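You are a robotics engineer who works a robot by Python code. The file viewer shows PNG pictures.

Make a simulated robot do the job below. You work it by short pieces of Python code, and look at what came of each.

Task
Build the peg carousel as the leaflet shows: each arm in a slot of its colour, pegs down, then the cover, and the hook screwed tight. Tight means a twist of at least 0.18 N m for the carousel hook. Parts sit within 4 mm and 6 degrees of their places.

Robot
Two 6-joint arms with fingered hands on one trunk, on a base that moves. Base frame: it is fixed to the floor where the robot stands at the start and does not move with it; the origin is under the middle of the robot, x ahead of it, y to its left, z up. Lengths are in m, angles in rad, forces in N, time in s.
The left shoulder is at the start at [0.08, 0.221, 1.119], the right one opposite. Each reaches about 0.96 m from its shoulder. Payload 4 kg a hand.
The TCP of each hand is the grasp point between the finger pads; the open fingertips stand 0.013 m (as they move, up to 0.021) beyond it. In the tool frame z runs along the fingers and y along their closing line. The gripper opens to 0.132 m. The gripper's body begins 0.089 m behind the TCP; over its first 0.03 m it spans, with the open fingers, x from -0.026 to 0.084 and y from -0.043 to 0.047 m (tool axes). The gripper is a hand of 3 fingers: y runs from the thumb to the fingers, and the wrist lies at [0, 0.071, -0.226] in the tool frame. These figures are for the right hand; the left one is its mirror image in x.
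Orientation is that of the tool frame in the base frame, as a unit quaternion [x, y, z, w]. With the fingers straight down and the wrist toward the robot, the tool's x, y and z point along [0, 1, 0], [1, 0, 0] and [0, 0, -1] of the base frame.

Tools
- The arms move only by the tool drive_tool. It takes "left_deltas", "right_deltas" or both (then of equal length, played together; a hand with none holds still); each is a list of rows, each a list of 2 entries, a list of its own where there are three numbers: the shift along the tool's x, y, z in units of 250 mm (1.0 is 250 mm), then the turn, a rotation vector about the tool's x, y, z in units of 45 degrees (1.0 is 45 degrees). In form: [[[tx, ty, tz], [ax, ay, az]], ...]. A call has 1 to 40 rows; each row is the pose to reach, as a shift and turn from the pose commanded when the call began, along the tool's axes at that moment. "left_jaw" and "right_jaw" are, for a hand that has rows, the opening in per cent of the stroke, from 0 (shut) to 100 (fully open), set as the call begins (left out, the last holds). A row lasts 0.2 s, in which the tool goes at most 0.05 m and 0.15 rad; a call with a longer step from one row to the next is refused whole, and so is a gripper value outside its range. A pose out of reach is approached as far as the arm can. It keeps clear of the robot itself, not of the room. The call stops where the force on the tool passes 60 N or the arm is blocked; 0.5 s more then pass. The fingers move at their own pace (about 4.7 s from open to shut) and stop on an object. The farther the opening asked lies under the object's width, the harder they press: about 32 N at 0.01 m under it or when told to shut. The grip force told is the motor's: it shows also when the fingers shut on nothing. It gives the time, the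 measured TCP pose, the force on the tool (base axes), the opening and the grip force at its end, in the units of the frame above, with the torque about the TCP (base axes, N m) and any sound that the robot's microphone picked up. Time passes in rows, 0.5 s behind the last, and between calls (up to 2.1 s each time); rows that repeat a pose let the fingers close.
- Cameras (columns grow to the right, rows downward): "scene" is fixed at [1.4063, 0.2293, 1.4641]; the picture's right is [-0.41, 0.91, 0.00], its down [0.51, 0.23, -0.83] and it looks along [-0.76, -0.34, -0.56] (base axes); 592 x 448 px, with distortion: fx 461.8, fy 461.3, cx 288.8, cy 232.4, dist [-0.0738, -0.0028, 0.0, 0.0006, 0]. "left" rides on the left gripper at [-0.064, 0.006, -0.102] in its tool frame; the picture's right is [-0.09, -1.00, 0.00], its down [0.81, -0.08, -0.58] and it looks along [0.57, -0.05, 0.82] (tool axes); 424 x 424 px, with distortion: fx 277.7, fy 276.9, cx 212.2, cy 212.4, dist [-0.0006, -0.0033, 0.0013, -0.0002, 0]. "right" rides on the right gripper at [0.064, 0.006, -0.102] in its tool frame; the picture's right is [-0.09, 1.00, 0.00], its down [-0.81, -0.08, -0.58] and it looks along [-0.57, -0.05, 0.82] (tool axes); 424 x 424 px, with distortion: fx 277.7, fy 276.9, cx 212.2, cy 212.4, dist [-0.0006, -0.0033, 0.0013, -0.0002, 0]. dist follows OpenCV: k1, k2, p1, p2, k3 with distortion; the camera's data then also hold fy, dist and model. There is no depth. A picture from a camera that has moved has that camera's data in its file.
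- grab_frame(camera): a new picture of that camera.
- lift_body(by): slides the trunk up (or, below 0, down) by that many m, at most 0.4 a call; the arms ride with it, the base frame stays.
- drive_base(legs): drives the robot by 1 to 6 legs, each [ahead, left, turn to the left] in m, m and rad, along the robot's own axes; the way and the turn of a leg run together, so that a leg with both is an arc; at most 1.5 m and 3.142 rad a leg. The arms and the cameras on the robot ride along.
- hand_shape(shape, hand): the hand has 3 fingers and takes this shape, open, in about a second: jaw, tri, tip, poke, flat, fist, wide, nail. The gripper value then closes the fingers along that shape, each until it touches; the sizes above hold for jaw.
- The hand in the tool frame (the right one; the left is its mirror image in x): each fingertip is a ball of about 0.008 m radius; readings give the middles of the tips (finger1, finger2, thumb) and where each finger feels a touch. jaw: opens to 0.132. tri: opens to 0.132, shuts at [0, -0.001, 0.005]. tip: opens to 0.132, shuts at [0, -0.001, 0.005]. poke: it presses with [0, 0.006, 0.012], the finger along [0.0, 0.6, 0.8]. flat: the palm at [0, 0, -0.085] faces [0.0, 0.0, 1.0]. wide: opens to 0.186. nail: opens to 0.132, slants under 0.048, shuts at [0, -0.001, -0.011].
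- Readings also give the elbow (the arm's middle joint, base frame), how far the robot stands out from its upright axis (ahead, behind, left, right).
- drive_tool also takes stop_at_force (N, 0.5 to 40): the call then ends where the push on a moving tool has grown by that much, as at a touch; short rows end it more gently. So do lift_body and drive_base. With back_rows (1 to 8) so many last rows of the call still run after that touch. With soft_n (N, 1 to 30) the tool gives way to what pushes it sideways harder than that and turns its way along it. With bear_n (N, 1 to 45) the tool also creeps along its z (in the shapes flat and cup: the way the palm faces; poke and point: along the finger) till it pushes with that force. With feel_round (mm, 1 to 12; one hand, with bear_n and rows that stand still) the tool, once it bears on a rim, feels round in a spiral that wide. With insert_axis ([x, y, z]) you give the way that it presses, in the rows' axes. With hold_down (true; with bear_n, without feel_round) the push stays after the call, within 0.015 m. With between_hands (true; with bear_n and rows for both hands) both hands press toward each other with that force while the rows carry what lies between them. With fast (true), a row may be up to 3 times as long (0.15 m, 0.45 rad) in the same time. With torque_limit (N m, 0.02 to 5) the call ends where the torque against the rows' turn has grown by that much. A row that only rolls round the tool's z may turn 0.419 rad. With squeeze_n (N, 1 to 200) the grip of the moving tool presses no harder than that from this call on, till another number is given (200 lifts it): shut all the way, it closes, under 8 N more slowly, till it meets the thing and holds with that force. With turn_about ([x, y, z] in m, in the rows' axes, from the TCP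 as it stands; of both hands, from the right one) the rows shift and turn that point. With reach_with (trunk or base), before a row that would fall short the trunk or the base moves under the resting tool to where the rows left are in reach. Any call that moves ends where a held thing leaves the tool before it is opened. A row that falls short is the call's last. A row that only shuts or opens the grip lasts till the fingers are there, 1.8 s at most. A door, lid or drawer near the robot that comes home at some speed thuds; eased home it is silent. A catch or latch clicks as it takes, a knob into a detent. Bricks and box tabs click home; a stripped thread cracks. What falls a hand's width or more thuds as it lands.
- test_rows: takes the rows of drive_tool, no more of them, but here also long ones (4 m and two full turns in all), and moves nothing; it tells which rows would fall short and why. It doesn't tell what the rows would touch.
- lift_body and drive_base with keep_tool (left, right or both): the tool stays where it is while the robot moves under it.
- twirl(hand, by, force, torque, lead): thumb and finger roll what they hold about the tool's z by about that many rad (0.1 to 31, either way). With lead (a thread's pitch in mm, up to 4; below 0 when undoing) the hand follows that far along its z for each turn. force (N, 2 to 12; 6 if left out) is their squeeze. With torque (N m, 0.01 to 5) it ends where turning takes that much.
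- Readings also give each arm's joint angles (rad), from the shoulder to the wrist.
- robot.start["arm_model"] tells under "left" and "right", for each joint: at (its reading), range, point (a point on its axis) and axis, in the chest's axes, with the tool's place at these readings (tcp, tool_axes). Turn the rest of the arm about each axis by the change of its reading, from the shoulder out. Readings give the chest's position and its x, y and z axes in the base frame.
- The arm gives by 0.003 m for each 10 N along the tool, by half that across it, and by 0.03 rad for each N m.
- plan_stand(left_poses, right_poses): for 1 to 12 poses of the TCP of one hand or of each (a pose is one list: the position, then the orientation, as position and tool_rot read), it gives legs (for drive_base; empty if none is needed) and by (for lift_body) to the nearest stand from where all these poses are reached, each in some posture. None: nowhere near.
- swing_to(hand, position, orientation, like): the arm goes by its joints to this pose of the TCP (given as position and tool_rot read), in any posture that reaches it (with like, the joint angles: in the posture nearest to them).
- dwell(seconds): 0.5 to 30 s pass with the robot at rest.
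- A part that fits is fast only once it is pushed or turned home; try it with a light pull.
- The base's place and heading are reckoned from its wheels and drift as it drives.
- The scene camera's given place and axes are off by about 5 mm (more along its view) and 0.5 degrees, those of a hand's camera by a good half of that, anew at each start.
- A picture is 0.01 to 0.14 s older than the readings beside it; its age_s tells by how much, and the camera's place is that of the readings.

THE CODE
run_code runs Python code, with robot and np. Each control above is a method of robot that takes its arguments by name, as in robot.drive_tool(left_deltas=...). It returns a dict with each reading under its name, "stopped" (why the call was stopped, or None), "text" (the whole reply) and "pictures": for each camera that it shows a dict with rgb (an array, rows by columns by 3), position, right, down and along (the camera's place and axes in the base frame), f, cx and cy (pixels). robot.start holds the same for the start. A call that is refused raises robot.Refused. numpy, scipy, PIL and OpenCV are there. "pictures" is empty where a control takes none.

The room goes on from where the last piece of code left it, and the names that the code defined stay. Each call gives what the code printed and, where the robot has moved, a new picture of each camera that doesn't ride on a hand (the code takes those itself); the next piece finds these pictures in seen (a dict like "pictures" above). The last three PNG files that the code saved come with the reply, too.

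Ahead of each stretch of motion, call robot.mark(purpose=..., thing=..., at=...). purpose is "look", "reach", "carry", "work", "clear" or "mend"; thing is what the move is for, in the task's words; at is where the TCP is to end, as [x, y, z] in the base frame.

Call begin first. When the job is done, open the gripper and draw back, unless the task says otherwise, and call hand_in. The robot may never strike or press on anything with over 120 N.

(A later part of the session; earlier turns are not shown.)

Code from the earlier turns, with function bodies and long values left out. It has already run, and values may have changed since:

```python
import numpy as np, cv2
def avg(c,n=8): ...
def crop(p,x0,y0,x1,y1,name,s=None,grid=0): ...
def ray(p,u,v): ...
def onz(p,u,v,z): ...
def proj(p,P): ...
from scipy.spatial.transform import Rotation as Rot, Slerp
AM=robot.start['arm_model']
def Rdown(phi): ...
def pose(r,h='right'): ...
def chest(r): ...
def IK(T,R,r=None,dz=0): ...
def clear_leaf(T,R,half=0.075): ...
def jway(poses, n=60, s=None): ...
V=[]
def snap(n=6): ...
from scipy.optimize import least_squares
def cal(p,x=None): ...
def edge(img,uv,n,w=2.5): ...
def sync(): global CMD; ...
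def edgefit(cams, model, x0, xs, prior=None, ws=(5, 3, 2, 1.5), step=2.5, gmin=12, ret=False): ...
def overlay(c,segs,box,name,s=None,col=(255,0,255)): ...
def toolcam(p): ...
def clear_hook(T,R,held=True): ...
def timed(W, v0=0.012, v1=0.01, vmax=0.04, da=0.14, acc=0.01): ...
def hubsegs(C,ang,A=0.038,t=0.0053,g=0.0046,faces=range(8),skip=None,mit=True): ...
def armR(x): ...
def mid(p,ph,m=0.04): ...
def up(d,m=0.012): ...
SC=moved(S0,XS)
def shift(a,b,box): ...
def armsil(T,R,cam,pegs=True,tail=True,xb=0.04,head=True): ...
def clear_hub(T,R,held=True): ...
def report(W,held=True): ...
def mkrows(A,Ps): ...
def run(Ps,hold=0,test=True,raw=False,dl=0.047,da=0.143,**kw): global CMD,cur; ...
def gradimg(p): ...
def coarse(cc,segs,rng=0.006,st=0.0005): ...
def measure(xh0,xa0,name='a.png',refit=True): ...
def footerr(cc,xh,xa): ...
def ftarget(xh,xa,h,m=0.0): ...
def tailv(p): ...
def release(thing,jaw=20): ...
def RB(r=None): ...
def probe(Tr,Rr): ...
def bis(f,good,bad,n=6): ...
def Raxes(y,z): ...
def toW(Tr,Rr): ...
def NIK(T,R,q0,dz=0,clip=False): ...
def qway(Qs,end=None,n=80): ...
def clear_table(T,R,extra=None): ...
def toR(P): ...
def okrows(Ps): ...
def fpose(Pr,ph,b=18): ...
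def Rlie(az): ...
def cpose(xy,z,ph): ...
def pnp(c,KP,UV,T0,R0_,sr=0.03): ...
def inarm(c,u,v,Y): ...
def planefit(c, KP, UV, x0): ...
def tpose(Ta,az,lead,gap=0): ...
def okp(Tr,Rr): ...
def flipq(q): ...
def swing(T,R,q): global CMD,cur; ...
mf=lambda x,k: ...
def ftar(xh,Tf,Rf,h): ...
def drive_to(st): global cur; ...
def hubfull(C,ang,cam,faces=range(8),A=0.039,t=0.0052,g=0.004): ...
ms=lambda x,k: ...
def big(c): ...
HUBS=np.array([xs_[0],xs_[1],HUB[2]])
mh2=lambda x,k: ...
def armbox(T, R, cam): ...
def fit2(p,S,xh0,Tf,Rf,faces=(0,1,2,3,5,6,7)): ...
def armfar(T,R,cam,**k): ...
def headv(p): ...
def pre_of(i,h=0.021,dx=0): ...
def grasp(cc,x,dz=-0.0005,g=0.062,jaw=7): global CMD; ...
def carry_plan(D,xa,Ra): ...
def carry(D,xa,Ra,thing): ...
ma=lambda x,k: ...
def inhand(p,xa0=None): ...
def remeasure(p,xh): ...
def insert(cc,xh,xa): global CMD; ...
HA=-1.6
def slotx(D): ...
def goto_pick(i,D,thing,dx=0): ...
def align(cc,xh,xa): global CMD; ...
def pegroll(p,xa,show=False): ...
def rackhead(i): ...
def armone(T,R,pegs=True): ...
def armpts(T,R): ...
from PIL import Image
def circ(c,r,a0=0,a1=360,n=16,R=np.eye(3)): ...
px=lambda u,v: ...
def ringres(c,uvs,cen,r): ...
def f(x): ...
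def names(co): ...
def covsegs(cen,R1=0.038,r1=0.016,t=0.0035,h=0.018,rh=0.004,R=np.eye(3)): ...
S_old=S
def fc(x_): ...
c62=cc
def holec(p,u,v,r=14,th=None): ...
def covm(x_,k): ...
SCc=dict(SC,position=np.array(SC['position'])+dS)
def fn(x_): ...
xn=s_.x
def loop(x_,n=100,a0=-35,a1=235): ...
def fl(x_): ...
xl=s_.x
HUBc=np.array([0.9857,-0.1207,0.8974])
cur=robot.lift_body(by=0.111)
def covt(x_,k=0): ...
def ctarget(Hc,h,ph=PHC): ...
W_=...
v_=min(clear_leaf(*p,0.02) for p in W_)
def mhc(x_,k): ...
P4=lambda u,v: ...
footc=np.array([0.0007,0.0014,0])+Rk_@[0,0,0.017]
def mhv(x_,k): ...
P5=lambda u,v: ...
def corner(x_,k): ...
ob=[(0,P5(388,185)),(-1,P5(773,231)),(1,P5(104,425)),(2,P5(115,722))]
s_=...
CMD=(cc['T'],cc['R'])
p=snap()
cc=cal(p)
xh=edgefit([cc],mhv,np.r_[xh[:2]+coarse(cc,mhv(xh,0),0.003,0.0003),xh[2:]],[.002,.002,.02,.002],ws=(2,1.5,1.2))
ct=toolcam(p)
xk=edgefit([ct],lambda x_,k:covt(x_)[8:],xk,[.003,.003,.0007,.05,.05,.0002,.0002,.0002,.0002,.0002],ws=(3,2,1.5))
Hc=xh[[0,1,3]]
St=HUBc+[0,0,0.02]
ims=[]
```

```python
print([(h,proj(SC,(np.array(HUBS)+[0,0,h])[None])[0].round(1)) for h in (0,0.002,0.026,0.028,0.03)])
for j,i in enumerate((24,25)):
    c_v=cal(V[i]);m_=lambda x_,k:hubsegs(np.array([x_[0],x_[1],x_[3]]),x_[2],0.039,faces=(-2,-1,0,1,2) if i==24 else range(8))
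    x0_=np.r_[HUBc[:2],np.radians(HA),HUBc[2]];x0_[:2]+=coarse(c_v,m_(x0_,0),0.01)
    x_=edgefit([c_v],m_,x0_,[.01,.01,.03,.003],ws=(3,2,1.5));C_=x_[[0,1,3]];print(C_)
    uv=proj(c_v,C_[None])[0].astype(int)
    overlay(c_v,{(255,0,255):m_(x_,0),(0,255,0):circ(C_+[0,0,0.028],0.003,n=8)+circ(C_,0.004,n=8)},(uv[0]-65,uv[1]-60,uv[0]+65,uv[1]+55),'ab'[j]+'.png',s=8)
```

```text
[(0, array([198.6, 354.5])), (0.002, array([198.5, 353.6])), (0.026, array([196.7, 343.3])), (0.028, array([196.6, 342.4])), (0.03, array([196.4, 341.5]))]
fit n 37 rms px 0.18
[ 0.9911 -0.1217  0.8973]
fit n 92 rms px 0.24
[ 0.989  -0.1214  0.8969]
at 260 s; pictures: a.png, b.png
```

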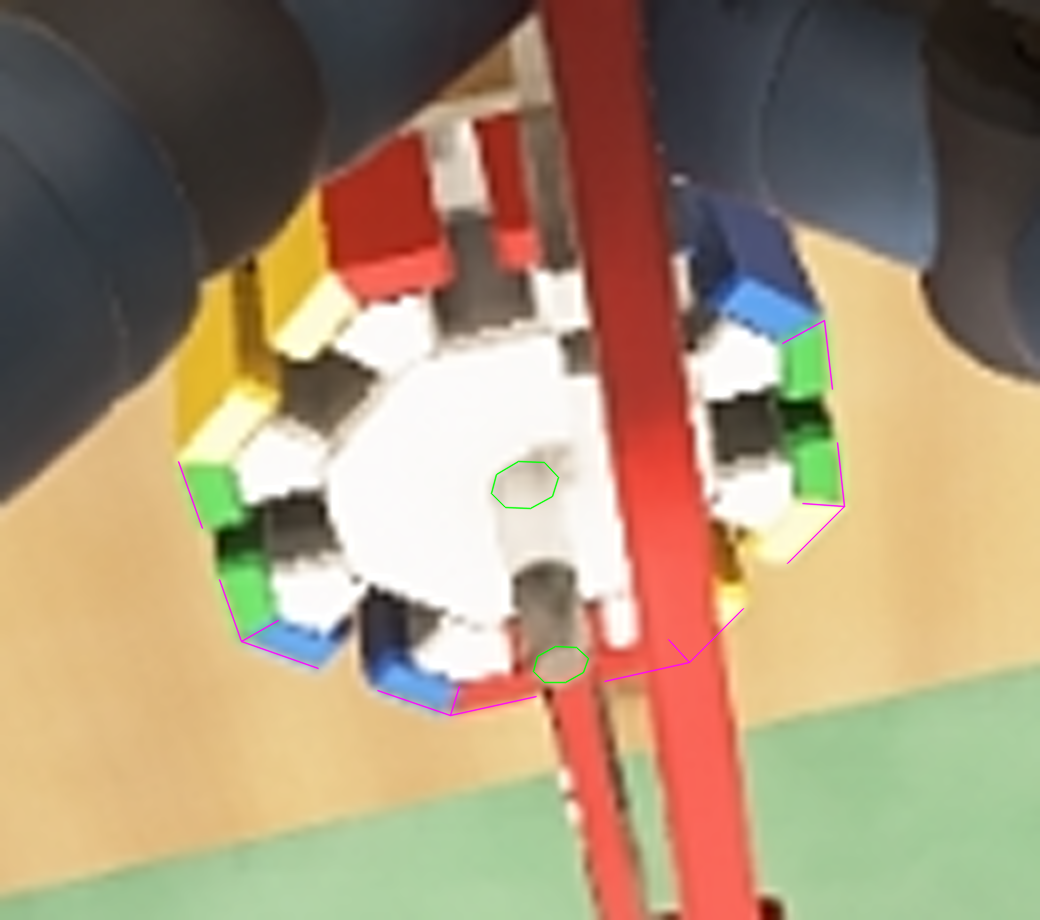

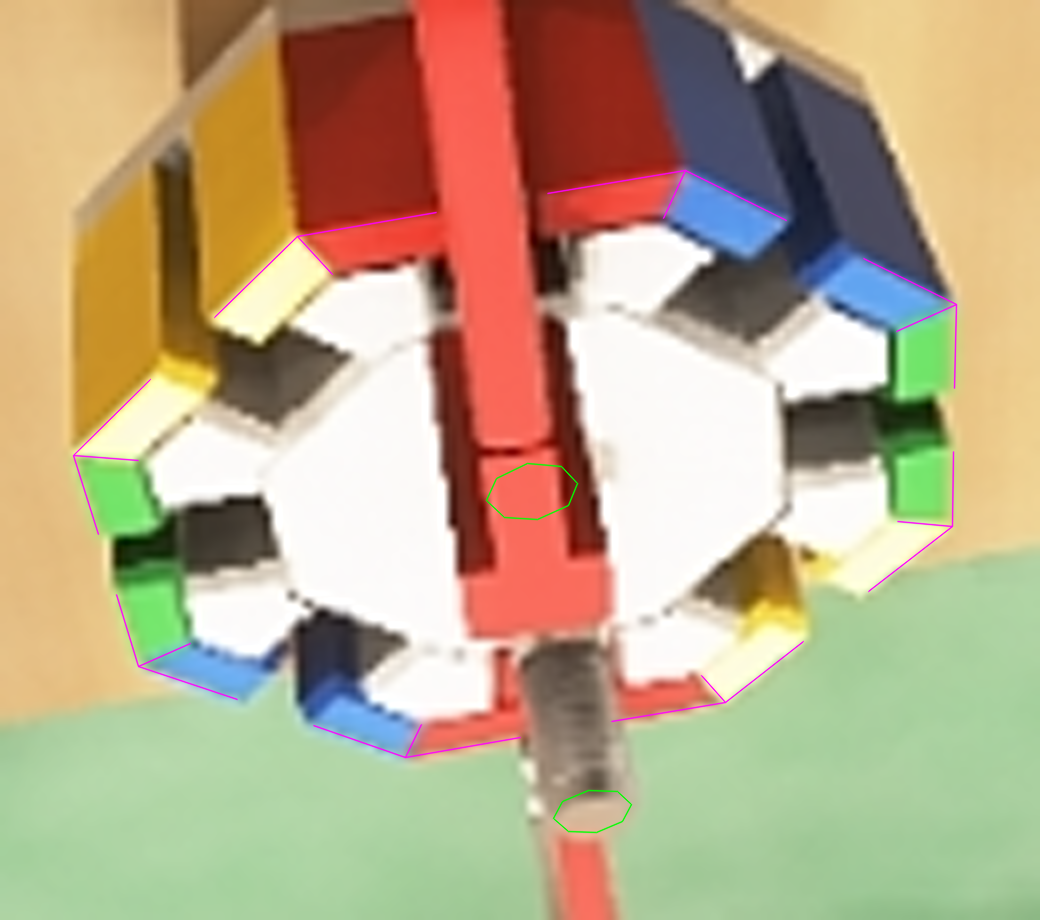

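```python
crop(V[28],160,225,320,400,'a.png',s=6)
c_c,C_c=chest(cur);Sh=c_c+C_c@np.array(AM['right']['point'][1]);print(Sh,cur.get('base'),[k for k in cur if 'base' in k or 'stand' in k or 'out' in k])
for k in cur:
    if 'base' in k or 'stand' in k or 'out' in k:print(k,cur[k])
for d_ in ([-0.05,0.03],[-0.055,0.033],[-0.058,0.035],[-0.06,0.04]):
    out=[]
    for z_ in (0.930,0.943,0.95):
        Q=[IK(np.r_[HUBc[:2]-d_,z_]-Rdown(ph)@[0,0.0018,0],Rdown(ph)) for ph in range(125,-221,-5)]
        out.append((sum(q is None for q in Q),round(min(q[3] for q in Q if q is not None),2),round(min(q[5]+2.007 for q in Q if q is not None),3),Q[0][6].round(2),Q[-1][6].round(2)))
    print(d_,np.array(out).tolist())
```

```text
[0.7087 0.2199 1.585 ] None ["right joints allow a turn about the tool's z of", 'stands out']
right joints allow a turn about the tool's z of [0.524, -1.92]
stands out [0.807, 0.29, 0.292, 0.488]
[-0.05, 0.03] [[0.0, 0.59, 0.081, -2.96, 2.9], [0.0, 0.69, 0.013, -2.97, 2.91], [0.0, 0.74, -0.02, -2.97, 2.92]]
[-0.055, 0.033] [[0.0, 0.52, 0.114, -2.95, 2.91], [0.0, 0.64, 0.037, -2.96, 2.92], [0.0, 0.69, 0.002, -2.96, 2.92]]
[-0.058, 0.035] [[0.0, 0.46, 0.14, -2.95, 2.91], [0.0, 0.6, 0.055, -2.96, 2.92], [0.0, 0.65, 0.017, -2.96, 2.92]]
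[-0.06, 0.04] [[0.0, 0.34, 0.18, -2.96, 2.9], [0.0, 0.53, 0.084, -2.96, 2.91], [0.0, 0.6, 0.043, -2.97, 2.92]]
at 260 s; pictures: a.png
```

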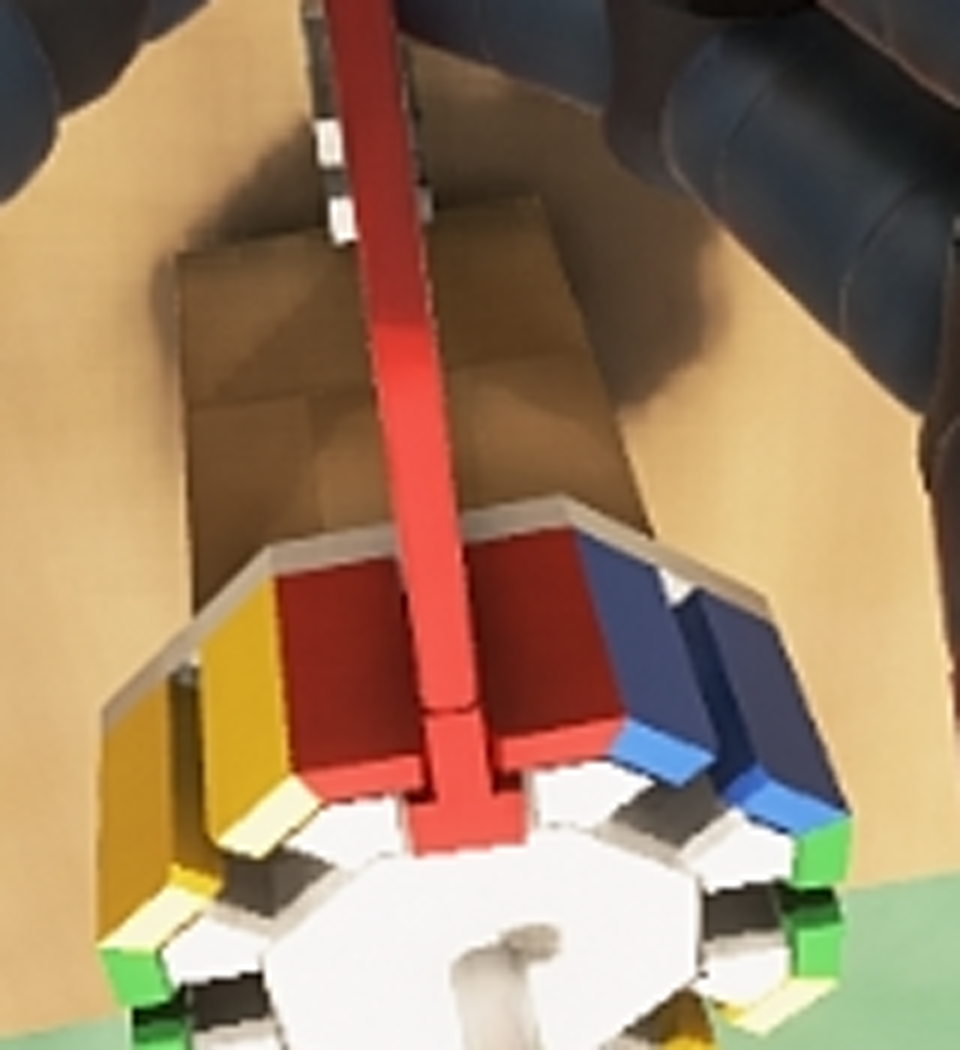

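```python
CMD=pose(cur)
robot.mark(purpose='clear',thing='cover',at=list(map(float,CMD[0]+[0,0,0.04])))
run([(CMD[0]+[0,0,0.001],CMD[1])],raw=True,hold=1,right_jaw=34,test=False)
assert cur['right_opening']>0.04 and not any(cur.get('right_touch') or [])
p=snap();crop(p,100,30,340,260,'b.png',s=4);sync()
NUT=np.array([0.769,-0.129,0.808]);DB=np.array([-0.055,0.033,0]);PHH=88
E_=np.r_[NUT[:2],0.945]-DB-Rdown(PHH)@[0,0.0018,0]
W_=jway([up(0.03),mid(np.array([0.94,-0.133,0.96]),33),(E_,Rdown(PHH))],n=40)
v_=[min(clear_leaf(*p,0.03) for p in W_),min(clear_hook(*p,False) for p in W_)];print(v_,np.round([w[0] for w in W_[:16:2]],3).tolist());assert v_[0]>0.03 and v_[1]>0.02
robot.mark(purpose='reach',thing='hook',at=list(map(float,NUT+[0,0,0.017])))
run(timed(W_,v0=0.01,v1=0.012,acc=0.009),raw=True)
assert not cur['stopped']
b_=cur['robot x, y, heading'];print(b_);drive_to([b_[0]+DB[0],b_[1]+DB[1],b_[2]])
p=snap();cc=cal(p);xn[:2]=NUT[:2]
def hooksegs(N,az=0):
    a=np.radians(np.linspace(-35,235,19));e_=np.array([np.cos(az),np.sin(az),0]);P_=N+[0,0,0.0645]+0.0244*(np.outer(np.cos(a),e_)+np.outer(np.sin(a),[0,0,1]))
    return circ(N,0.014)+circ(N+[0,0,0.018],0.014)+[np.array([P_[i],P_[i+1]]) for i in range(18)]
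overlay(cc,hooksegs(NUT,xl[0])+circ(HUBc+[0,0,0.004],0.0375)+circ(HUBc+[0,0,0.018],0.015),(0,0,424,424),'a.png',s=2)
```

```text
t 261.1 stop None T [ 0.9858 -0.1239  0.919 ] phi 9.97 z [-0.0141 -0.0168 -0.9998] F [-0.1, -0.1, -0.2] M [0.04, -0.02, -0.01] open 0.0467 grip 0.0 q [0.403, 0.291, 0.0, 1.119, -0.581, -1.829, -0.953] chest z 1.585
    right_touch : [None, [-0.0065, 0.0331, 0.0143], None]
    right joints allow a turn about the tool's z of : [0.524, -1.92]
Traceback (most recent call last):
  File "code147", line 4, in <module>
    assert cur['right_opening']>0.04 and not any(cur.get('right_touch') or [])
           ^^^^^^^^^^^^^^^^^^^^^^^^^^^^^^^^^^^^^^^^^^^^^^^^^^^^^^^^^^^^^^^^^^^
AssertionError
at 261 s; pictures: scene
```

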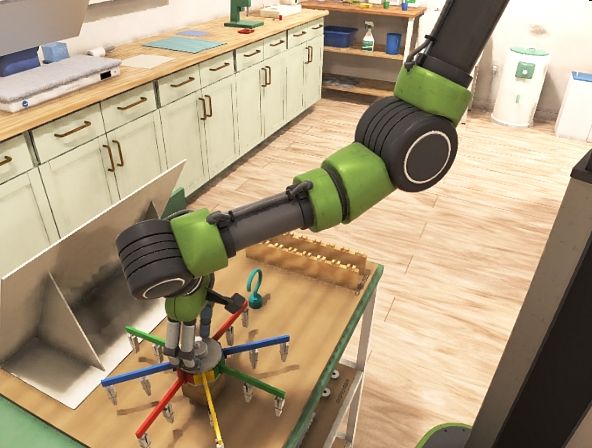

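```python
p=snap();crop(p,100,30,340,260,'b.png',s=4);sync()
NUT=np.array([0.769,-0.129,0.808]);DB=np.array([-0.055,0.033,0]);PHH=88
E_=np.r_[NUT[:2],0.945]-DB-Rdown(PHH)@[0,0.0018,0]
W_=jway([up(0.03),mid(np.array([0.94,-0.133,0.96]),33),(E_,Rdown(PHH))],n=40)
v_=[min(clear_leaf(*p,0.03) for p in W_),min(clear_hook(*p,False) for p in W_)];print(v_,np.round([w[0] for w in W_[:16:2]],3).tolist());assert v_[0]>0.03 and v_[1]>0.02
robot.mark(purpose='reach',thing='hook',at=list(map(float,NUT+[0,0,0.017])))
run(timed(W_,v0=0.01,v1=0.012,acc=0.009),raw=True)
assert not cur['stopped']
b_=cur['robot x, y, heading'];print(b_);drive_to([b_[0]+DB[0],b_[1]+DB[1],b_[2]])
p=snap();cc=cal(p);xn[:2]=NUT[:2]
def hooksegs(N,az=0):
    a=np.radians(np.linspace(-35,235,19));e_=np.array([np.cos(az),np.sin(az),0]);P_=N+[0,0,0.0645]+0.0244*(np.outer(np.cos(a),e_)+np.outer(np.sin(a),[0,0,1]))
    return circ(N,0.014)+circ(N+[0,0,0.018],0.014)+[np.array([P_[i],P_[i+1]]) for i in range(18)]
overlay(cc,hooksegs(NUT,xl[0])+circ(HUBc+[0,0,0.004],0.0375)+circ(HUBc+[0,0,0.018],0.015),(0,0,424,424),'a.png',s=2)
S=avg('scene',8);crop(S,160,315,240,395,'c.png',grid=10)
```

```text
view 72
[np.float64(0.10931606784940053), np.float64(0.03159557322669629)] [[0.985, -0.124, 0.926], [0.984, -0.123, 0.94], [0.985, -0.124, 0.95], [0.984, -0.126, 0.956], [0.978, -0.128, 0.959], [0.969, -0.13, 0.961], [0.959, -0.132, 0.961], [0.948, -0.133, 0.961]]
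t 264.5 stop None T [ 0.8237 -0.1639  0.9448] phi 88.05 z [ 0.004  -0.0021 -1.    ] F [0.0, 0.1, 0.0] M [-0.05, 0.01, 0.01] open 0.0457 grip 0.0 q [0.869, -0.126, 0.0, 1.698, -0.3, -0.932, -2.655] chest z 1.5857
    right joints allow a turn about the tool's z of : [1.92, -0.175]
[0.7101, 0.4581, -0.349]
t 266.4 stop None T [ 0.77   -0.1333  0.9437] phi 88.05 z [-0.0019  0.004  -1.    ] F [-0.6, -0.2, -0.2] M [0.01, 0.02, 0.01] open 0.0457 grip 0.0 q [0.867, -0.122, 0.0, 1.696, -0.304, -0.934, -2.651] chest z 1.5848
[0.6547, 0.4891, -0.349]
view 73
at 266 s; pictures: scene, b.png, a.png, c.png
```

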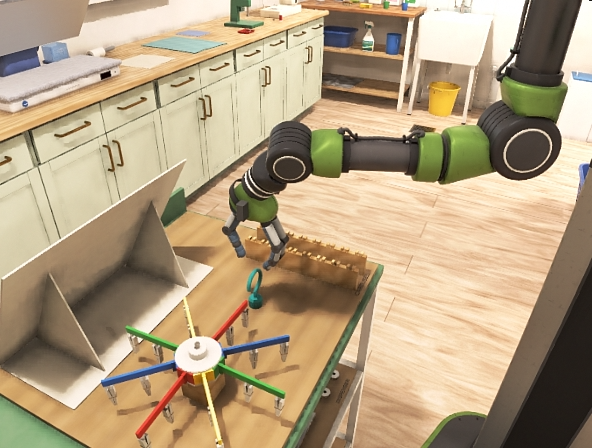

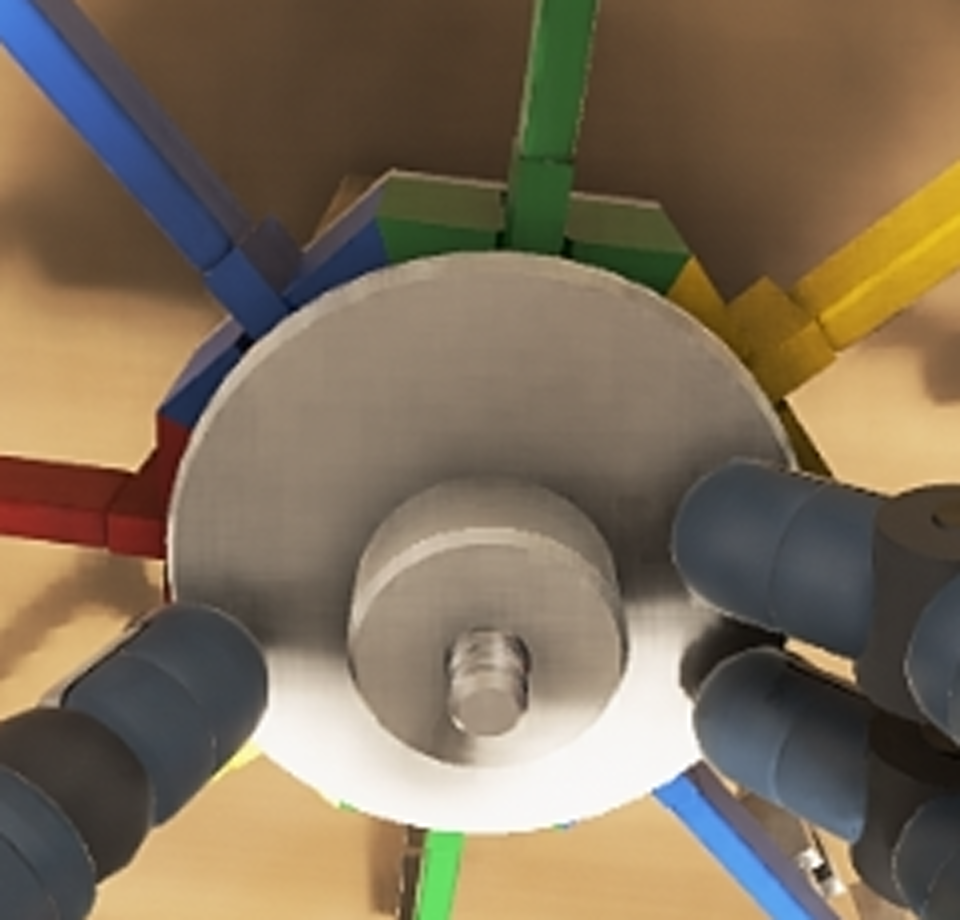

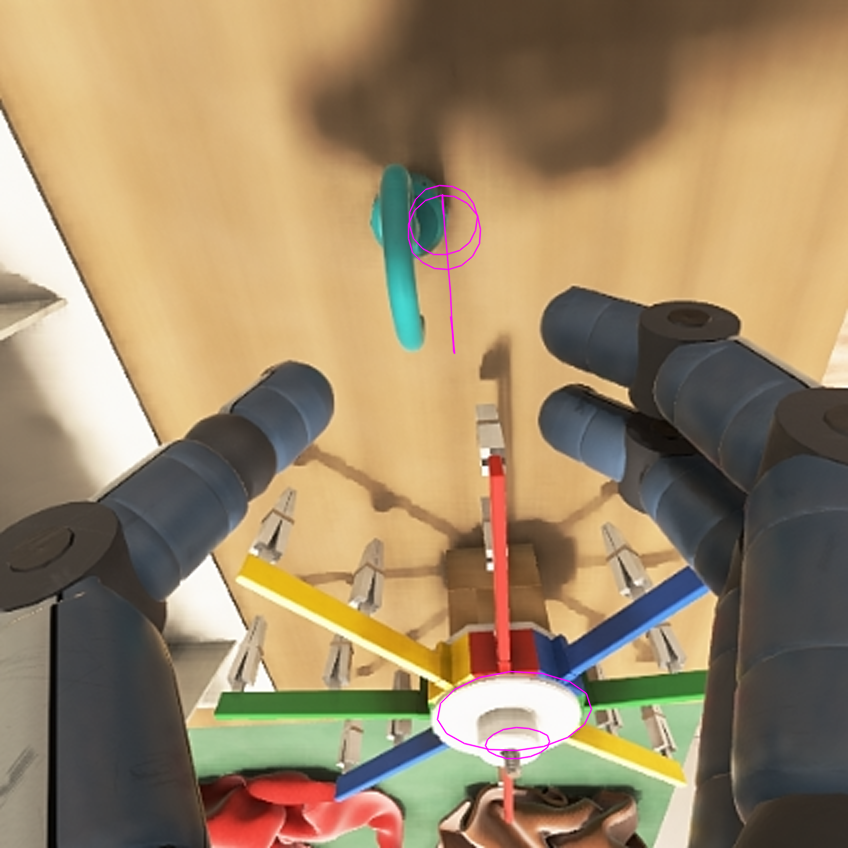

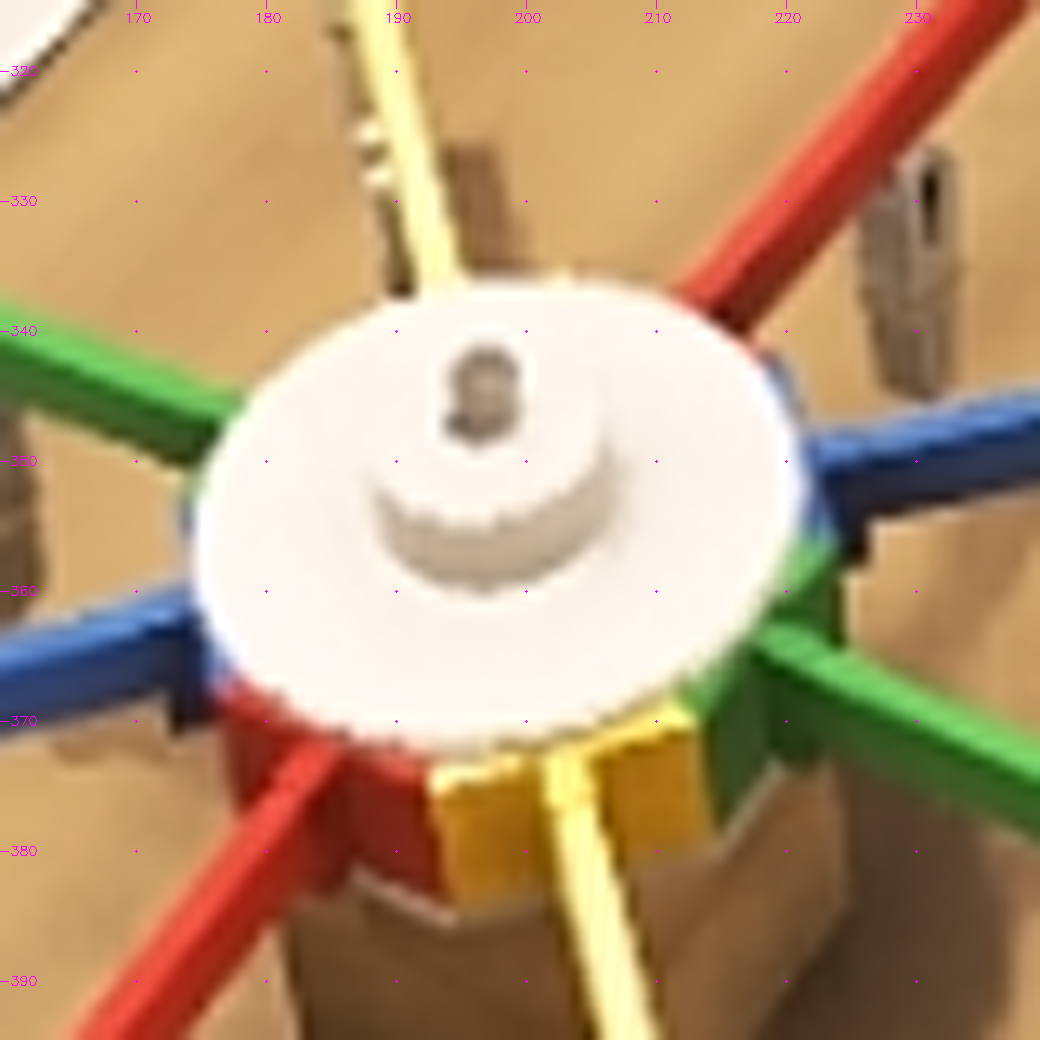

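```python
c73=cc
crop(p,170,70,240,185,'a.png',s=9,grid=10)
crop(p,205,300,305,400,'b.png',s=10,grid=10)
```

```text
at 266 s; pictures: a.png, b.png
```

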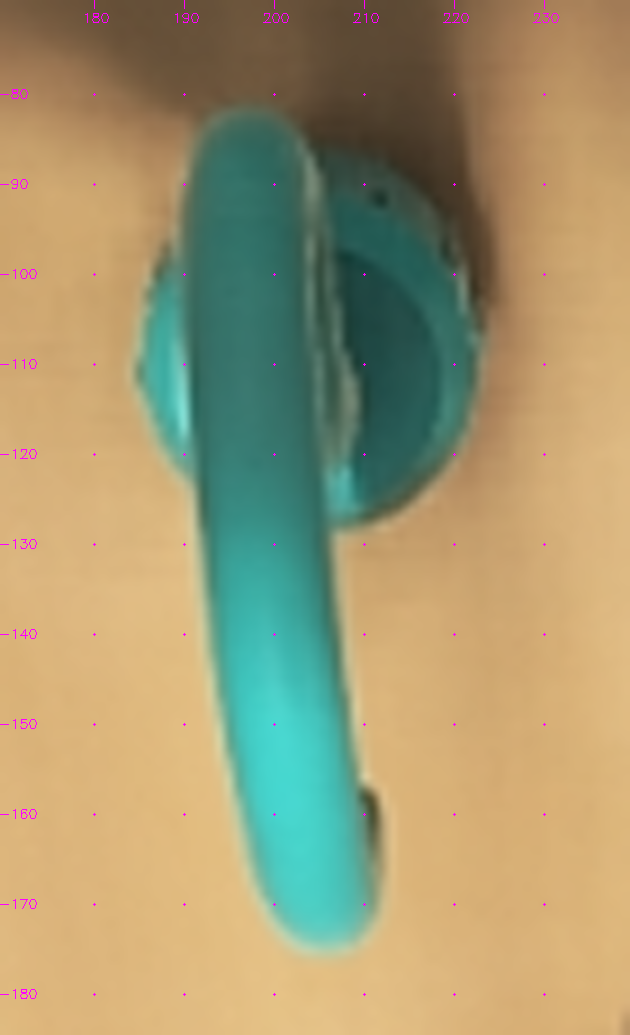

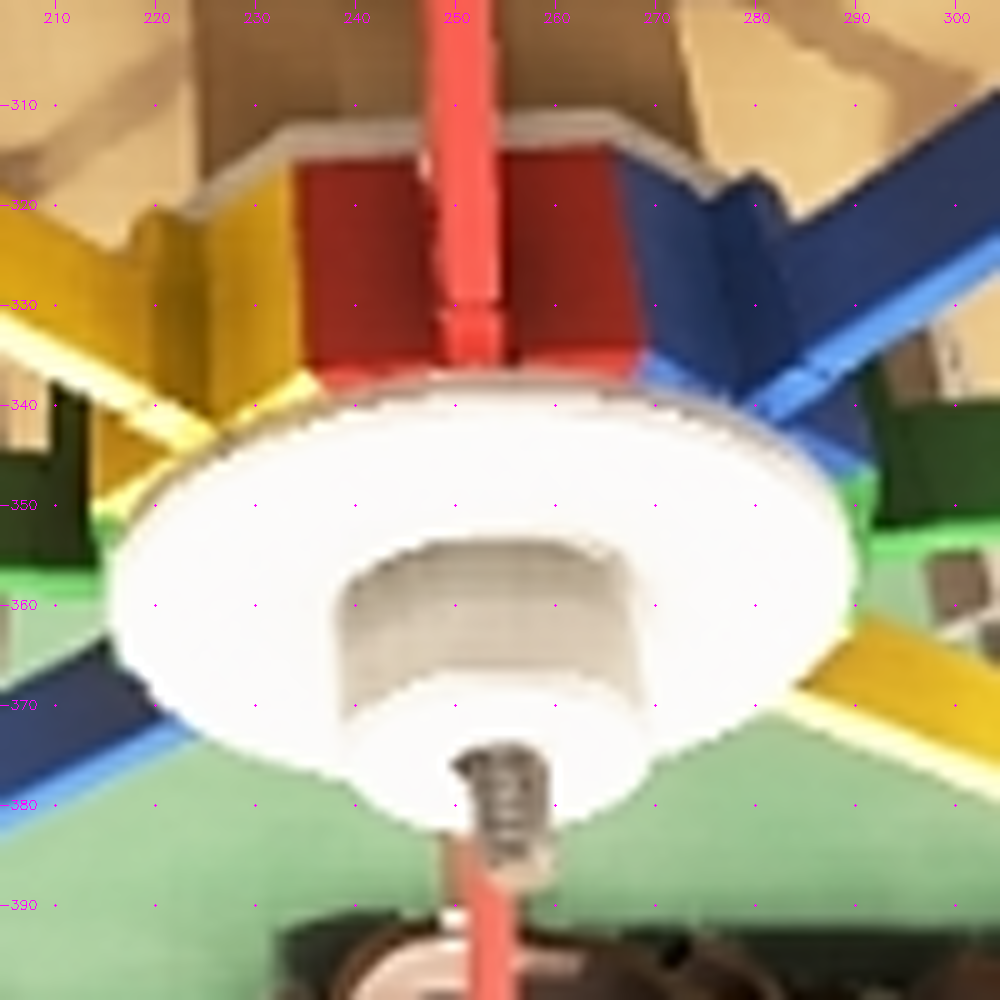

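```python
def fn2(x_):
    X,Y,zb,zs,rn,zt2,rt,zl,Rl,az,rw=x_
    r_=[ringres(c62,[(280,367.2),(270,370),(289,369)],np.r_[X,Y,zb],rn),
     ringres(c62,[(280,384.5),(272,387),(290,384.8),(269,390),(295,389)],np.r_[X,Y,zs],rn),
     ringres(c62,[(280,390.8),(273,395.5),(278,398.7),(291.5,396.5)],np.r_[X,Y,zt2],rt),
     (onz(c62,282.8,395,zt2)[:2]-[X,Y])*700,
     2*ringres(c73,[(222.8,110),(185,110),(207,128),(218,122),(207,91),(217,96.5),(189.5,121.5)],np.r_[X,Y,zs],rn),
     2*ringres(c73,[(208,97.7),(218,110),(215,102.5)],np.r_[X,Y,zt2],rt),
     ringres(c73,[(207,86),(216,89.5)],np.r_[X,Y,zb],rn)]
    a=np.radians(np.linspace(-35,235,900));e_=np.array([np.cos(az),np.sin(az),0]);P_=np.r_[X,Y,zl]+Rl*(np.outer(np.cos(a),e_)+np.outer(np.sin(a),[0,0,1]))
    def dist(c_v,u,v):
        o_,d_=ray(c_v,u,v);return np.linalg.norm(np.cross(P_-o_,d_),axis=1).min()*1000
    r_.append([2*(dist(c73,*u)-rw*1000) for u in [(197,81.5),(205.5,175),(190,100),(191.5,125),(194.7,150),(199.5,169),(208.3,150)]])
    sh=proj(SCc,np.array([[X,Y,zt2]]))[0]-[254.7,296]
    r_.append([0.7*dist(SCc,*(np.array(u)+sh)) for u in [(248.3,289),(248.6,282),(251,275),(254,271),(257,269.2),(259.8,273),(259.6,280)]])
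    r_.append([0.7*dist(c62,*u) for u in [(300,414.5),(307,423.5)]])
    return np.concatenate(r_)
s_=least_squares(fn2,[0.765,-0.142,0.812,0.83,0.014,0.835,0.01,0.875,0.024,0,0.0037],x_scale=[.001]*9+[.02,.001]);print(s_.x,np.degrees(s_.x[9]),s_.fun.round(1));xH=s_.x
print('cyl h',xH[3]-xH[2],'cone top',xH[5]-xH[2],'loop c',xH[7]-xH[2],'top',xH[7]+xH[8]+xH[10]-xH[2])
print('stud top now',onz(c73,255.7,386.7,0.9254))
```

```text
[ 0.7609 -0.1416  0.8148  0.832   0.0139  0.8367  0.0105  0.8773  0.0244 -0.0309  0.0029] -1.7694542094629664 [ 0.3 -0.9  0.6  0.  -0.5  0.9 -0.5  0.5  0.2 -0.7 -0.5  0.5 -0.2  0.3  1.  -0.3 -0.1  0.5 -0.8 -0.3 -0.2 -0.5  0.5  0.2 -0.4  0.4 -0.3 -0.1  0.6
  0.8  0.7 -0.3 -1.4  0.6  0.5  0.3  0.5  0.3  0.1  0.7  0.6  0.1]
cyl h 0.01723248247063358 cone top 0.021859121647288204 loop c 0.06252066693341307 top 0.0897617415976727
stud top now [ 0.994  -0.1245  0.9254]
at 266 s; pictures: none, as the robot has not moved
```

```python
NUT=np.array([0.7616,-0.1418,0.8122]);PHH=88.2;Rh=Rdown(PHH);Gh=NUT+[0,0,0.0165]-Rh@[0.0008,0.0016,0]
CMD=(cc['T'],cc['R']);d_=(CMD[0]-Gh)*[1,1,0]
robot.mark(purpose='reach',thing='hook',at=list(map(float,Gh)))
W_=[(Gh+[0,0,h]+d_*w,Rh) for h,w in ((0.105,0.6),(0.09,0.2),(0.075,0.03),(0.06,0),(0.02,0))]
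run(timed(W_,v0=0.012,v1=0.008,acc=0.008,vmax=0.025),raw=True)
p=snap();cc=cal(p)
def hooksegs(N,az=0,R=np.eye(3)):
    a=np.radians(np.linspace(-35,235,19));e_=np.array([np.cos(az),np.sin(az),0]);P_=[0,0,0.0632]+0.0247*(np.outer(np.cos(a),e_)+np.outer(np.sin(a),[0,0,1]))
    return list(np.array(circ(np.zeros(3),0.014)+circ([0,0,0.0175],0.014)+circ([0,0,0.0222],0.0106)+[np.array([P_[i],P_[i+1]]) for i in range(18)])@R.T+N)
overlay(cc,hooksegs(NUT,xH[9]),(120,90,340,330),'a.png',s=4)
```

```text
t 268.1 stop None T [ 0.7626 -0.1421  0.849 ] phi 88.05 z [ 0.0001  0.004  -1.    ] F [0.6, -0.1, -0.3] M [0.01, -0.03, 0.05] open 0.0457 grip 0.0 q [0.897, -0.038, 0.0, 1.323, -0.375, -0.651, -2.557] chest z 1.5854
    right joints allow a turn about the tool's z of : [5.934, -0.175]
view 74
at 268 s; pictures: scene, a.png
```

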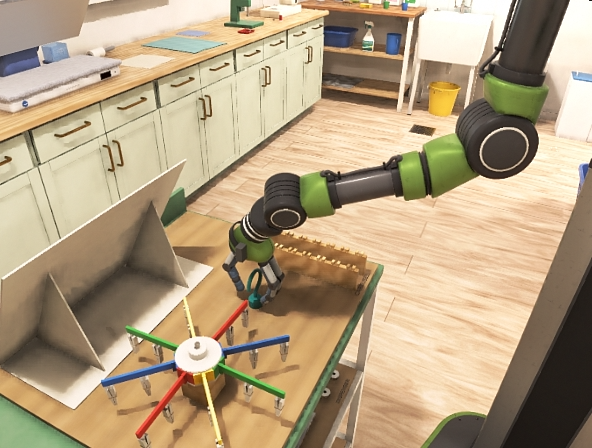

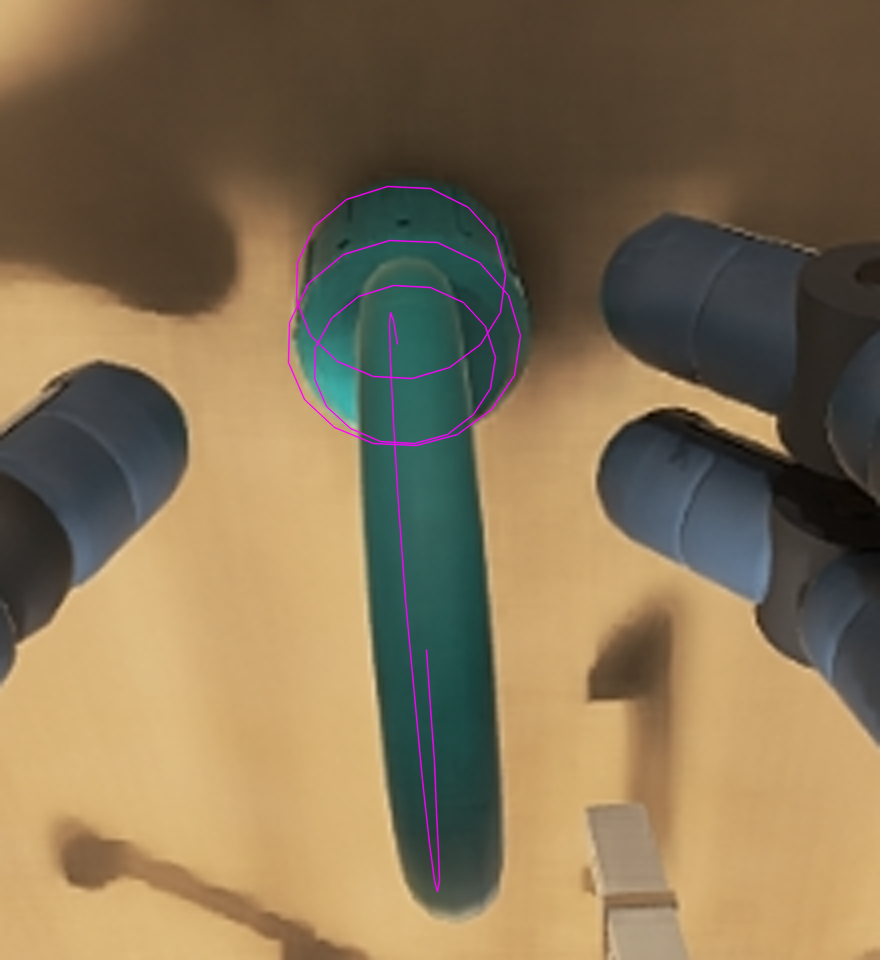

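```python
c74=cc;P4=lambda u,v:(120+(u+.5)/4-.5,90+(v+.5)/4-.5)
def fn3(x_):
    X,Y,zb,hs,rn,hl,Rl,az,rw,dx,dy=x_;r_=[]
    for c_v,XY,sh_,bt_,lp_ in ((c73,[X+dx,Y+dy],[(222.8,110),(185,110),(207,128),(218,122),(207,91),(217,96.5),(189.5,121.5)],[(207,86),(216,89.5)],[(197,81.5),(205.5,175),(190,100),(191.5,125),(194.7,150),(199.5,169),(208.3,150)]),
        (c74,[X,Y],[P4(*a) for a in [(294,335),(530,335),(410,236),(503,400),(335,410)]],[P4(*a) for a in [(410,178),(330,212),(490,212)]],[P4(*a) for a in [(405,257),(455,921),(358,360),(362,500),(383,750),(463,330),(485,560),(503,800)]])):
        r_+=[ringres(c_v,sh_,np.r_[XY,zb+hs],rn),ringres(c_v,bt_,np.r_[XY,zb],rn)]
        a=np.radians(np.linspace(-35,235,900));e_=np.array([np.cos(az),np.sin(az),0]);P_=np.r_[XY,zb+hl]+Rl*(np.outer(np.cos(a),e_)+np.outer(np.sin(a),[0,0,1]))
        for u in lp_:
            o_,d_=ray(c_v,*u);r_.append([2000*(np.linalg.norm(np.cross(P_-o_,d_),axis=1).min()-rw)])
    return np.r_[np.concatenate(r_),dx*300,dy*300,(zb-0.8122)*300,(hs-0.0175)*600]
s_=least_squares(fn3,[*NUT,0.0175,0.014,0.063,0.0247,xH[9],0.003,0,0],x_scale=[.001]*7+[.02]+[.001]*3);print(s_.x,np.degrees(s_.x[7]),s_.fun.round(1));xG=s_.x
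assert abs(xG[2]-0.8122)<0.002
NUT=xG[:3].copy();Rh=Rdown(90+np.degrees(xG[7]));Gh=NUT+[0,0,0.0165]-Rh@[0.0008,0.0016,0]
CMD=(cc['T'],cc['R']);d_=(CMD[0]-Gh)*[1,1,0];print(d_)
run([(Gh+[0,0,h]+d_*w,Rh) for h,w in ((0.016,.5),(0.011,.1),(0.006,0),(0.002,0),(0,0))],raw=True,stop_at_force=3,right_jaw=26)
assert not cur['stopped']
run([CMD],raw=True,hold=1,right_jaw=0,squeeze_n=18,test=False);print(cur['right_fingertips'])
p=snap();cc=cal(p);overlay(cc,hooksegs(NUT,xG[7]),(100,110,360,424),'a.png',s=3)
```

```text
[ 0.7596 -0.1403  0.8141  0.0178  0.0138  0.0623  0.0239 -0.0458  0.0035  0.0017 -0.0013] -2.6232394218405313 [ 0.5 -0.  -0.3  0.1  0.   0.2 -0.2 -0.1  0.7 -0.3 -0.2  0.2  0.1 -0.3 -1.6 -2.4  0.4  0.1 -0.6  0.1 -0.3 -0.3 -0.1 -0.2  0.3 -0.1  0.7  0.8  0.5
  0.7  0.5  1.   0.5 -0.4  0.6  0.2]
[ 0.0013 -0.001   0.    ]
t 269.6 stop None T [ 0.7611 -0.1414  0.8296] phi 88.05 z [ 0.0001  0.004  -1.    ] F [0.1, -0.1, -0.1] M [-0.02, -0.03, -0.01] open 0.0335 grip 0.1 q [0.899, -0.017, 0.0, 1.239, -0.405, -0.593, -2.52] chest z 1.5854
    right joints allow a turn about the tool's z of : [5.934, -0.175]
t 270.9 stop None T [ 0.7612 -0.1412  0.8294] phi 87.82 z [ 0.0041  0.0039 -1.    ] F [0.3, 0.9, -0.6] M [0.03, -0.02, 0.0] open 0.0186 grip 12.7 q [0.899, -0.017, 0.0, 1.239, -0.405, -0.593, -2.52] chest z 1.5854
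    left_mean force : [-0.08, 0.18, 0.13]
    right_mean force : [0.18, 0.22, -0.02]
    right_touch : [[0.0084, 0.0129, 0.0042], [-0.0084, 0.0131, 0.0049], [-0.0002, -0.0111, 0.0027]]
    right joints allow a turn about the tool's z of : [5.934, -0.175]
[[0.0113, 0.0171, 0.0042], [-0.0119, 0.0171, 0.0058], [-0.0005, -0.017, 0.0033]]
view 75
at 271 s; pictures: scene, a.png
```

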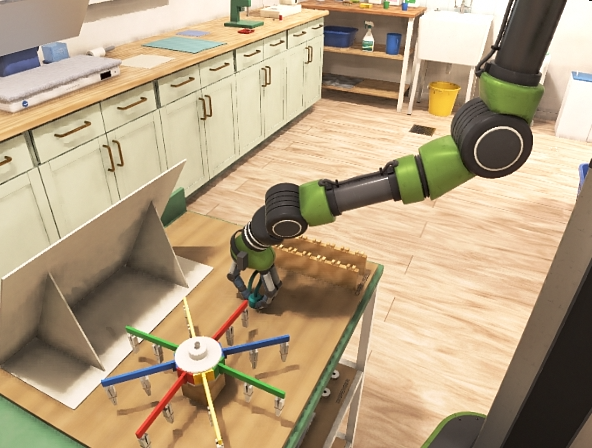

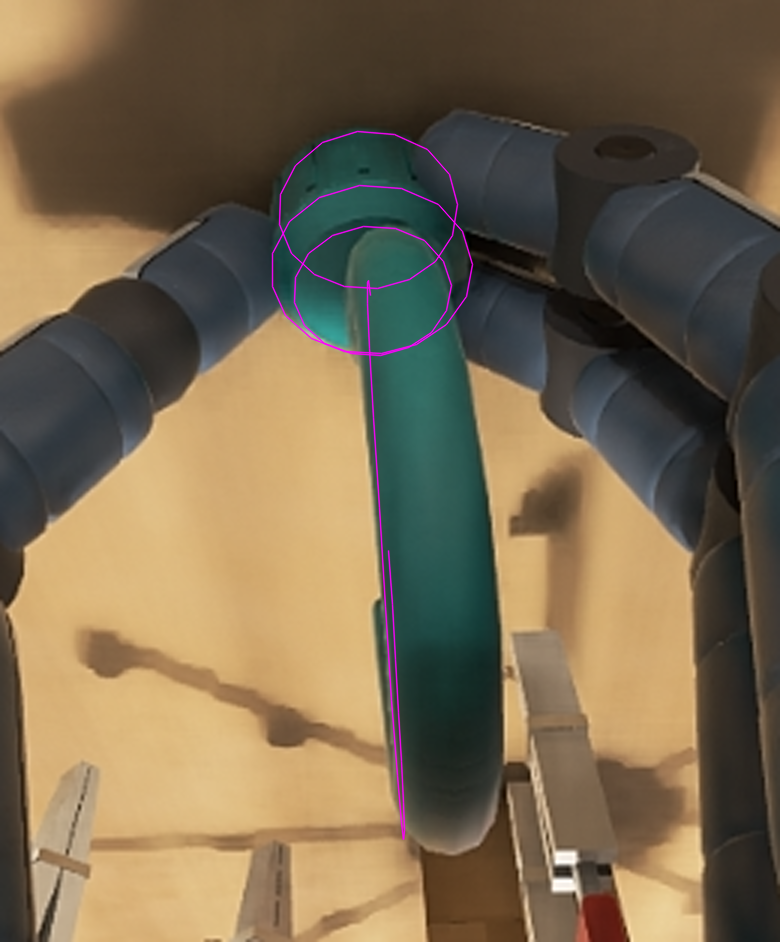

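```python
HD=dict(rn=0.0139,hs=0.0178,ht=0.0222,rt=0.0106,hl=0.0626,Rl=0.024,rw=0.0035)
_a=np.radians(np.linspace(-90,212,700));LP=np.c_[HD['Rl']*np.cos(_a),0*_a,-HD['hl']-HD['Rl']*np.sin(_a)]   # hook frame: z down, closed side +x
def teal(p):
    im=cv2.GaussianBlur(p['rgb'].astype(float),(0,0),0.6);return (im[...,1]-im[...,0])/(im[...,1]+im[...,0]+10),(im[...,1]-im[...,2])/(im[...,1]+im[...,2]+10)
def hookpts(p,vmin=232):
    a,b=teal(p);m_=((a>0.12)&(b>-0.025)).astype(np.uint8);m_=cv2.morphologyEx(m_,cv2.MORPH_OPEN,np.ones((3,3)));m_=cv2.morphologyEx(m_,cv2.MORPH_CLOSE,np.ones((5,5)))
    n_,lab=cv2.connectedComponents(m_);m_=(lab==lab[280,240]).astype(np.uint8)
    cnt=max(cv2.findContours(m_,cv2.RETR_EXTERNAL,cv2.CHAIN_APPROX_NONE)[0],key=len)[:,0].astype(float);img=p['rgb'].astype(float);out=[]
    for i in range(0,len(cnt),5):
        t_=cnt[(i+5)%len(cnt)]-cnt[i-5];t_/=np.linalg.norm(t_)+1e-9;n2=np.array([-t_[1],t_[0]]);e_,g_=edge(img,cnt[i]+n2,n2,2.5)
        if g_>8:out.append(e_)
    out=np.array(out);return out[out[:,1]>vmin],out[out[:,1]<208]
def hookres(x_,ct,Dl,Dn):
    R_=Rot.from_rotvec(x_[3:6]).as_matrix();o_=R_.T@(ct['position']-x_[:3]);dl=Dl@R_;dn=Dn@R_
    q=LP-o_;r1=np.sqrt(np.maximum(0,(q*q).sum(1)[None]-(dl@q.T)**2)).min(1)-HD['rw']
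    zs=np.linspace(-0.0003,-HD['hs'],30);s=(zs[None]-o_[2])/dn[:,2:3];r2=np.hypot(o_[0]+s*dn[:,0:1],o_[1]+s*dn[:,1:2]).min(1)-HD['rn']
    return np.r_[r1/0.00015,r2/0.0002]
def hookfit(p,x0,name='a.png',zs=0.002):
    ct=toolcam(p);Ul,Un=hookpts(p);Dl=np.array([ray(ct,*u)[1] for u in Ul]);Dn=np.array([ray(ct,*u)[1] for u in Un]);x0=np.array(x0,float);x_=x0
    img=p['rgb'].astype(float)
    for it in range(2):
        s_=least_squares(lambda x_:np.r_[hookres(x_,ct,Dl,Dn),(x_-x0)/[.003,.003,zs,.1,.1,.2]],x_,x_scale=[.001]*3+[.02]*3,loss='soft_l1' if it==0 else 'cauchy');x_=s_.x
    R_=Rot.from_rotvec(x_[3:6]).as_matrix()
    print('hook in tool',x_[:3],np.degrees(x_[3:]).round(2),'n',len(Ul),len(Un),'med',np.median(abs(s_.fun)).round(2))
    sg=np.array(circ([0,0,0],HD['rn'])+circ([0,0,-HD['hs']],HD['rn'])+circ([0,0,-HD['ht']],HD['rt']))@R_.T+x_[:3]
    O_=(LP-[0,0,-HD['hl']])*(1+HD['rw']/HD['Rl'])+[0,0,-HD['hl']];O_=O_[::20]@R_.T+x_[:3]
    dots=[np.array([ct['position']+0.1*d_,ct['position']+0.1*d_+[0.0004,0,0]]) for d_ in np.vstack([Dl,Dn])]
    if name:overlay(ct,{(255,0,255):list(sg)+[O_[i:i+2] for i in range(len(O_)-1)],(255,255,0):dots},(160,135,300,410),name,s=4)
    return x_
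xk_=hookfit(p,[0.001,0,0.0165,0.06,0,0])
```

```text
hook in tool [0.0001 0.0007 0.0159] [ 3.35 -7.58 -0.17] n 50 25 med 0.37
at 271 s; pictures: a.png
```

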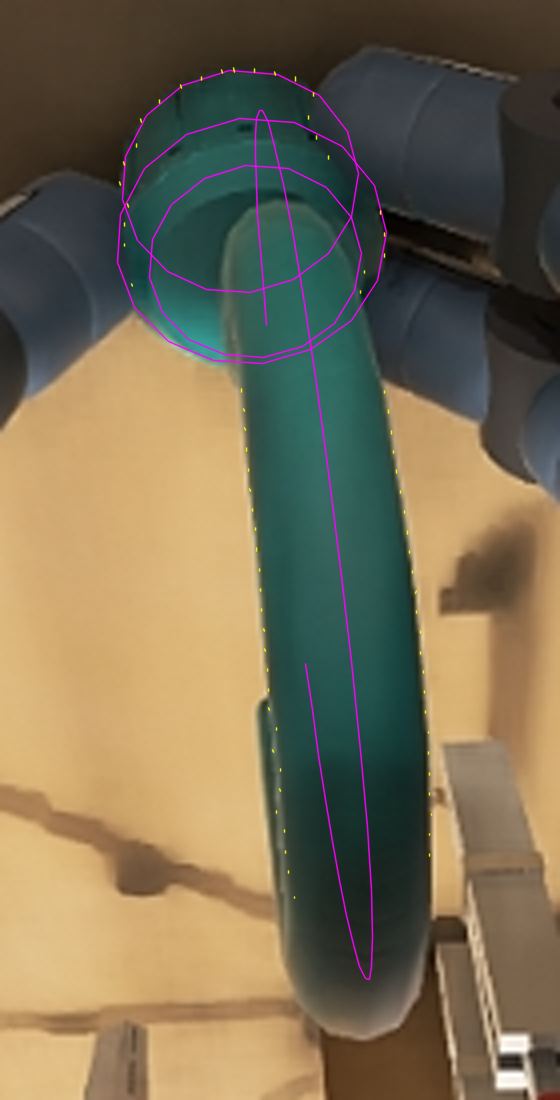

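```python
_hp=hookpts
def hookpts(p,vmin=232):
    Ul,Un=_hp(p);img=p['rgb'].astype(float);Ul=Ul[(Ul[:,1]<305)|(Ul[:,0]>Ul[:,0].mean())]
    P_=lambda u,v:np.array([160+(u+.5)/4-.5,135+(v+.5)/4-.5]);ex_=[]
    du=Ul[Ul[:,1]<300][:,0];du=(du.max()+du.min())/2-DU0
    for (u,v),n2 in (((285,201),(0,-1)),((265,205),(-.3,-.95)),((305,207),(.3,-.95)),((362,1040),(0,1)),((335,1034),(-.4,.92)),((388,1032),(.4,.92)),((296,1000),(-.9,.44)),((420,985),(.93,.37))):
        e_,g_=edge(img,P_(u,v)+[du,DV],np.array(n2,float),4);ex_+=[e_]*2
    en=[edge(img,P_(u,v),np.array(n2,float),3)[0] for (u,v),n2 in (((160,341),(-.7,.7)),((195,360),(-.35,.94)))]
    return np.vstack([Ul,ex_]),np.vstack([Un,en])
_u=_hp(p)[0];_u=_u[_u[:,1]<300][:,0];DU0=(_u.max()+_u.min())/2;DV=0
xk_=hookfit(p,[0.001,0,0.0165,0.06,0,0]);xk75=xk_.copy()
```

```text
hook in tool [0.0006 0.0009 0.0162] [ 3.22 -0.96  1.85] n 55 27 med 0.4
at 271 s; pictures: a.png
```

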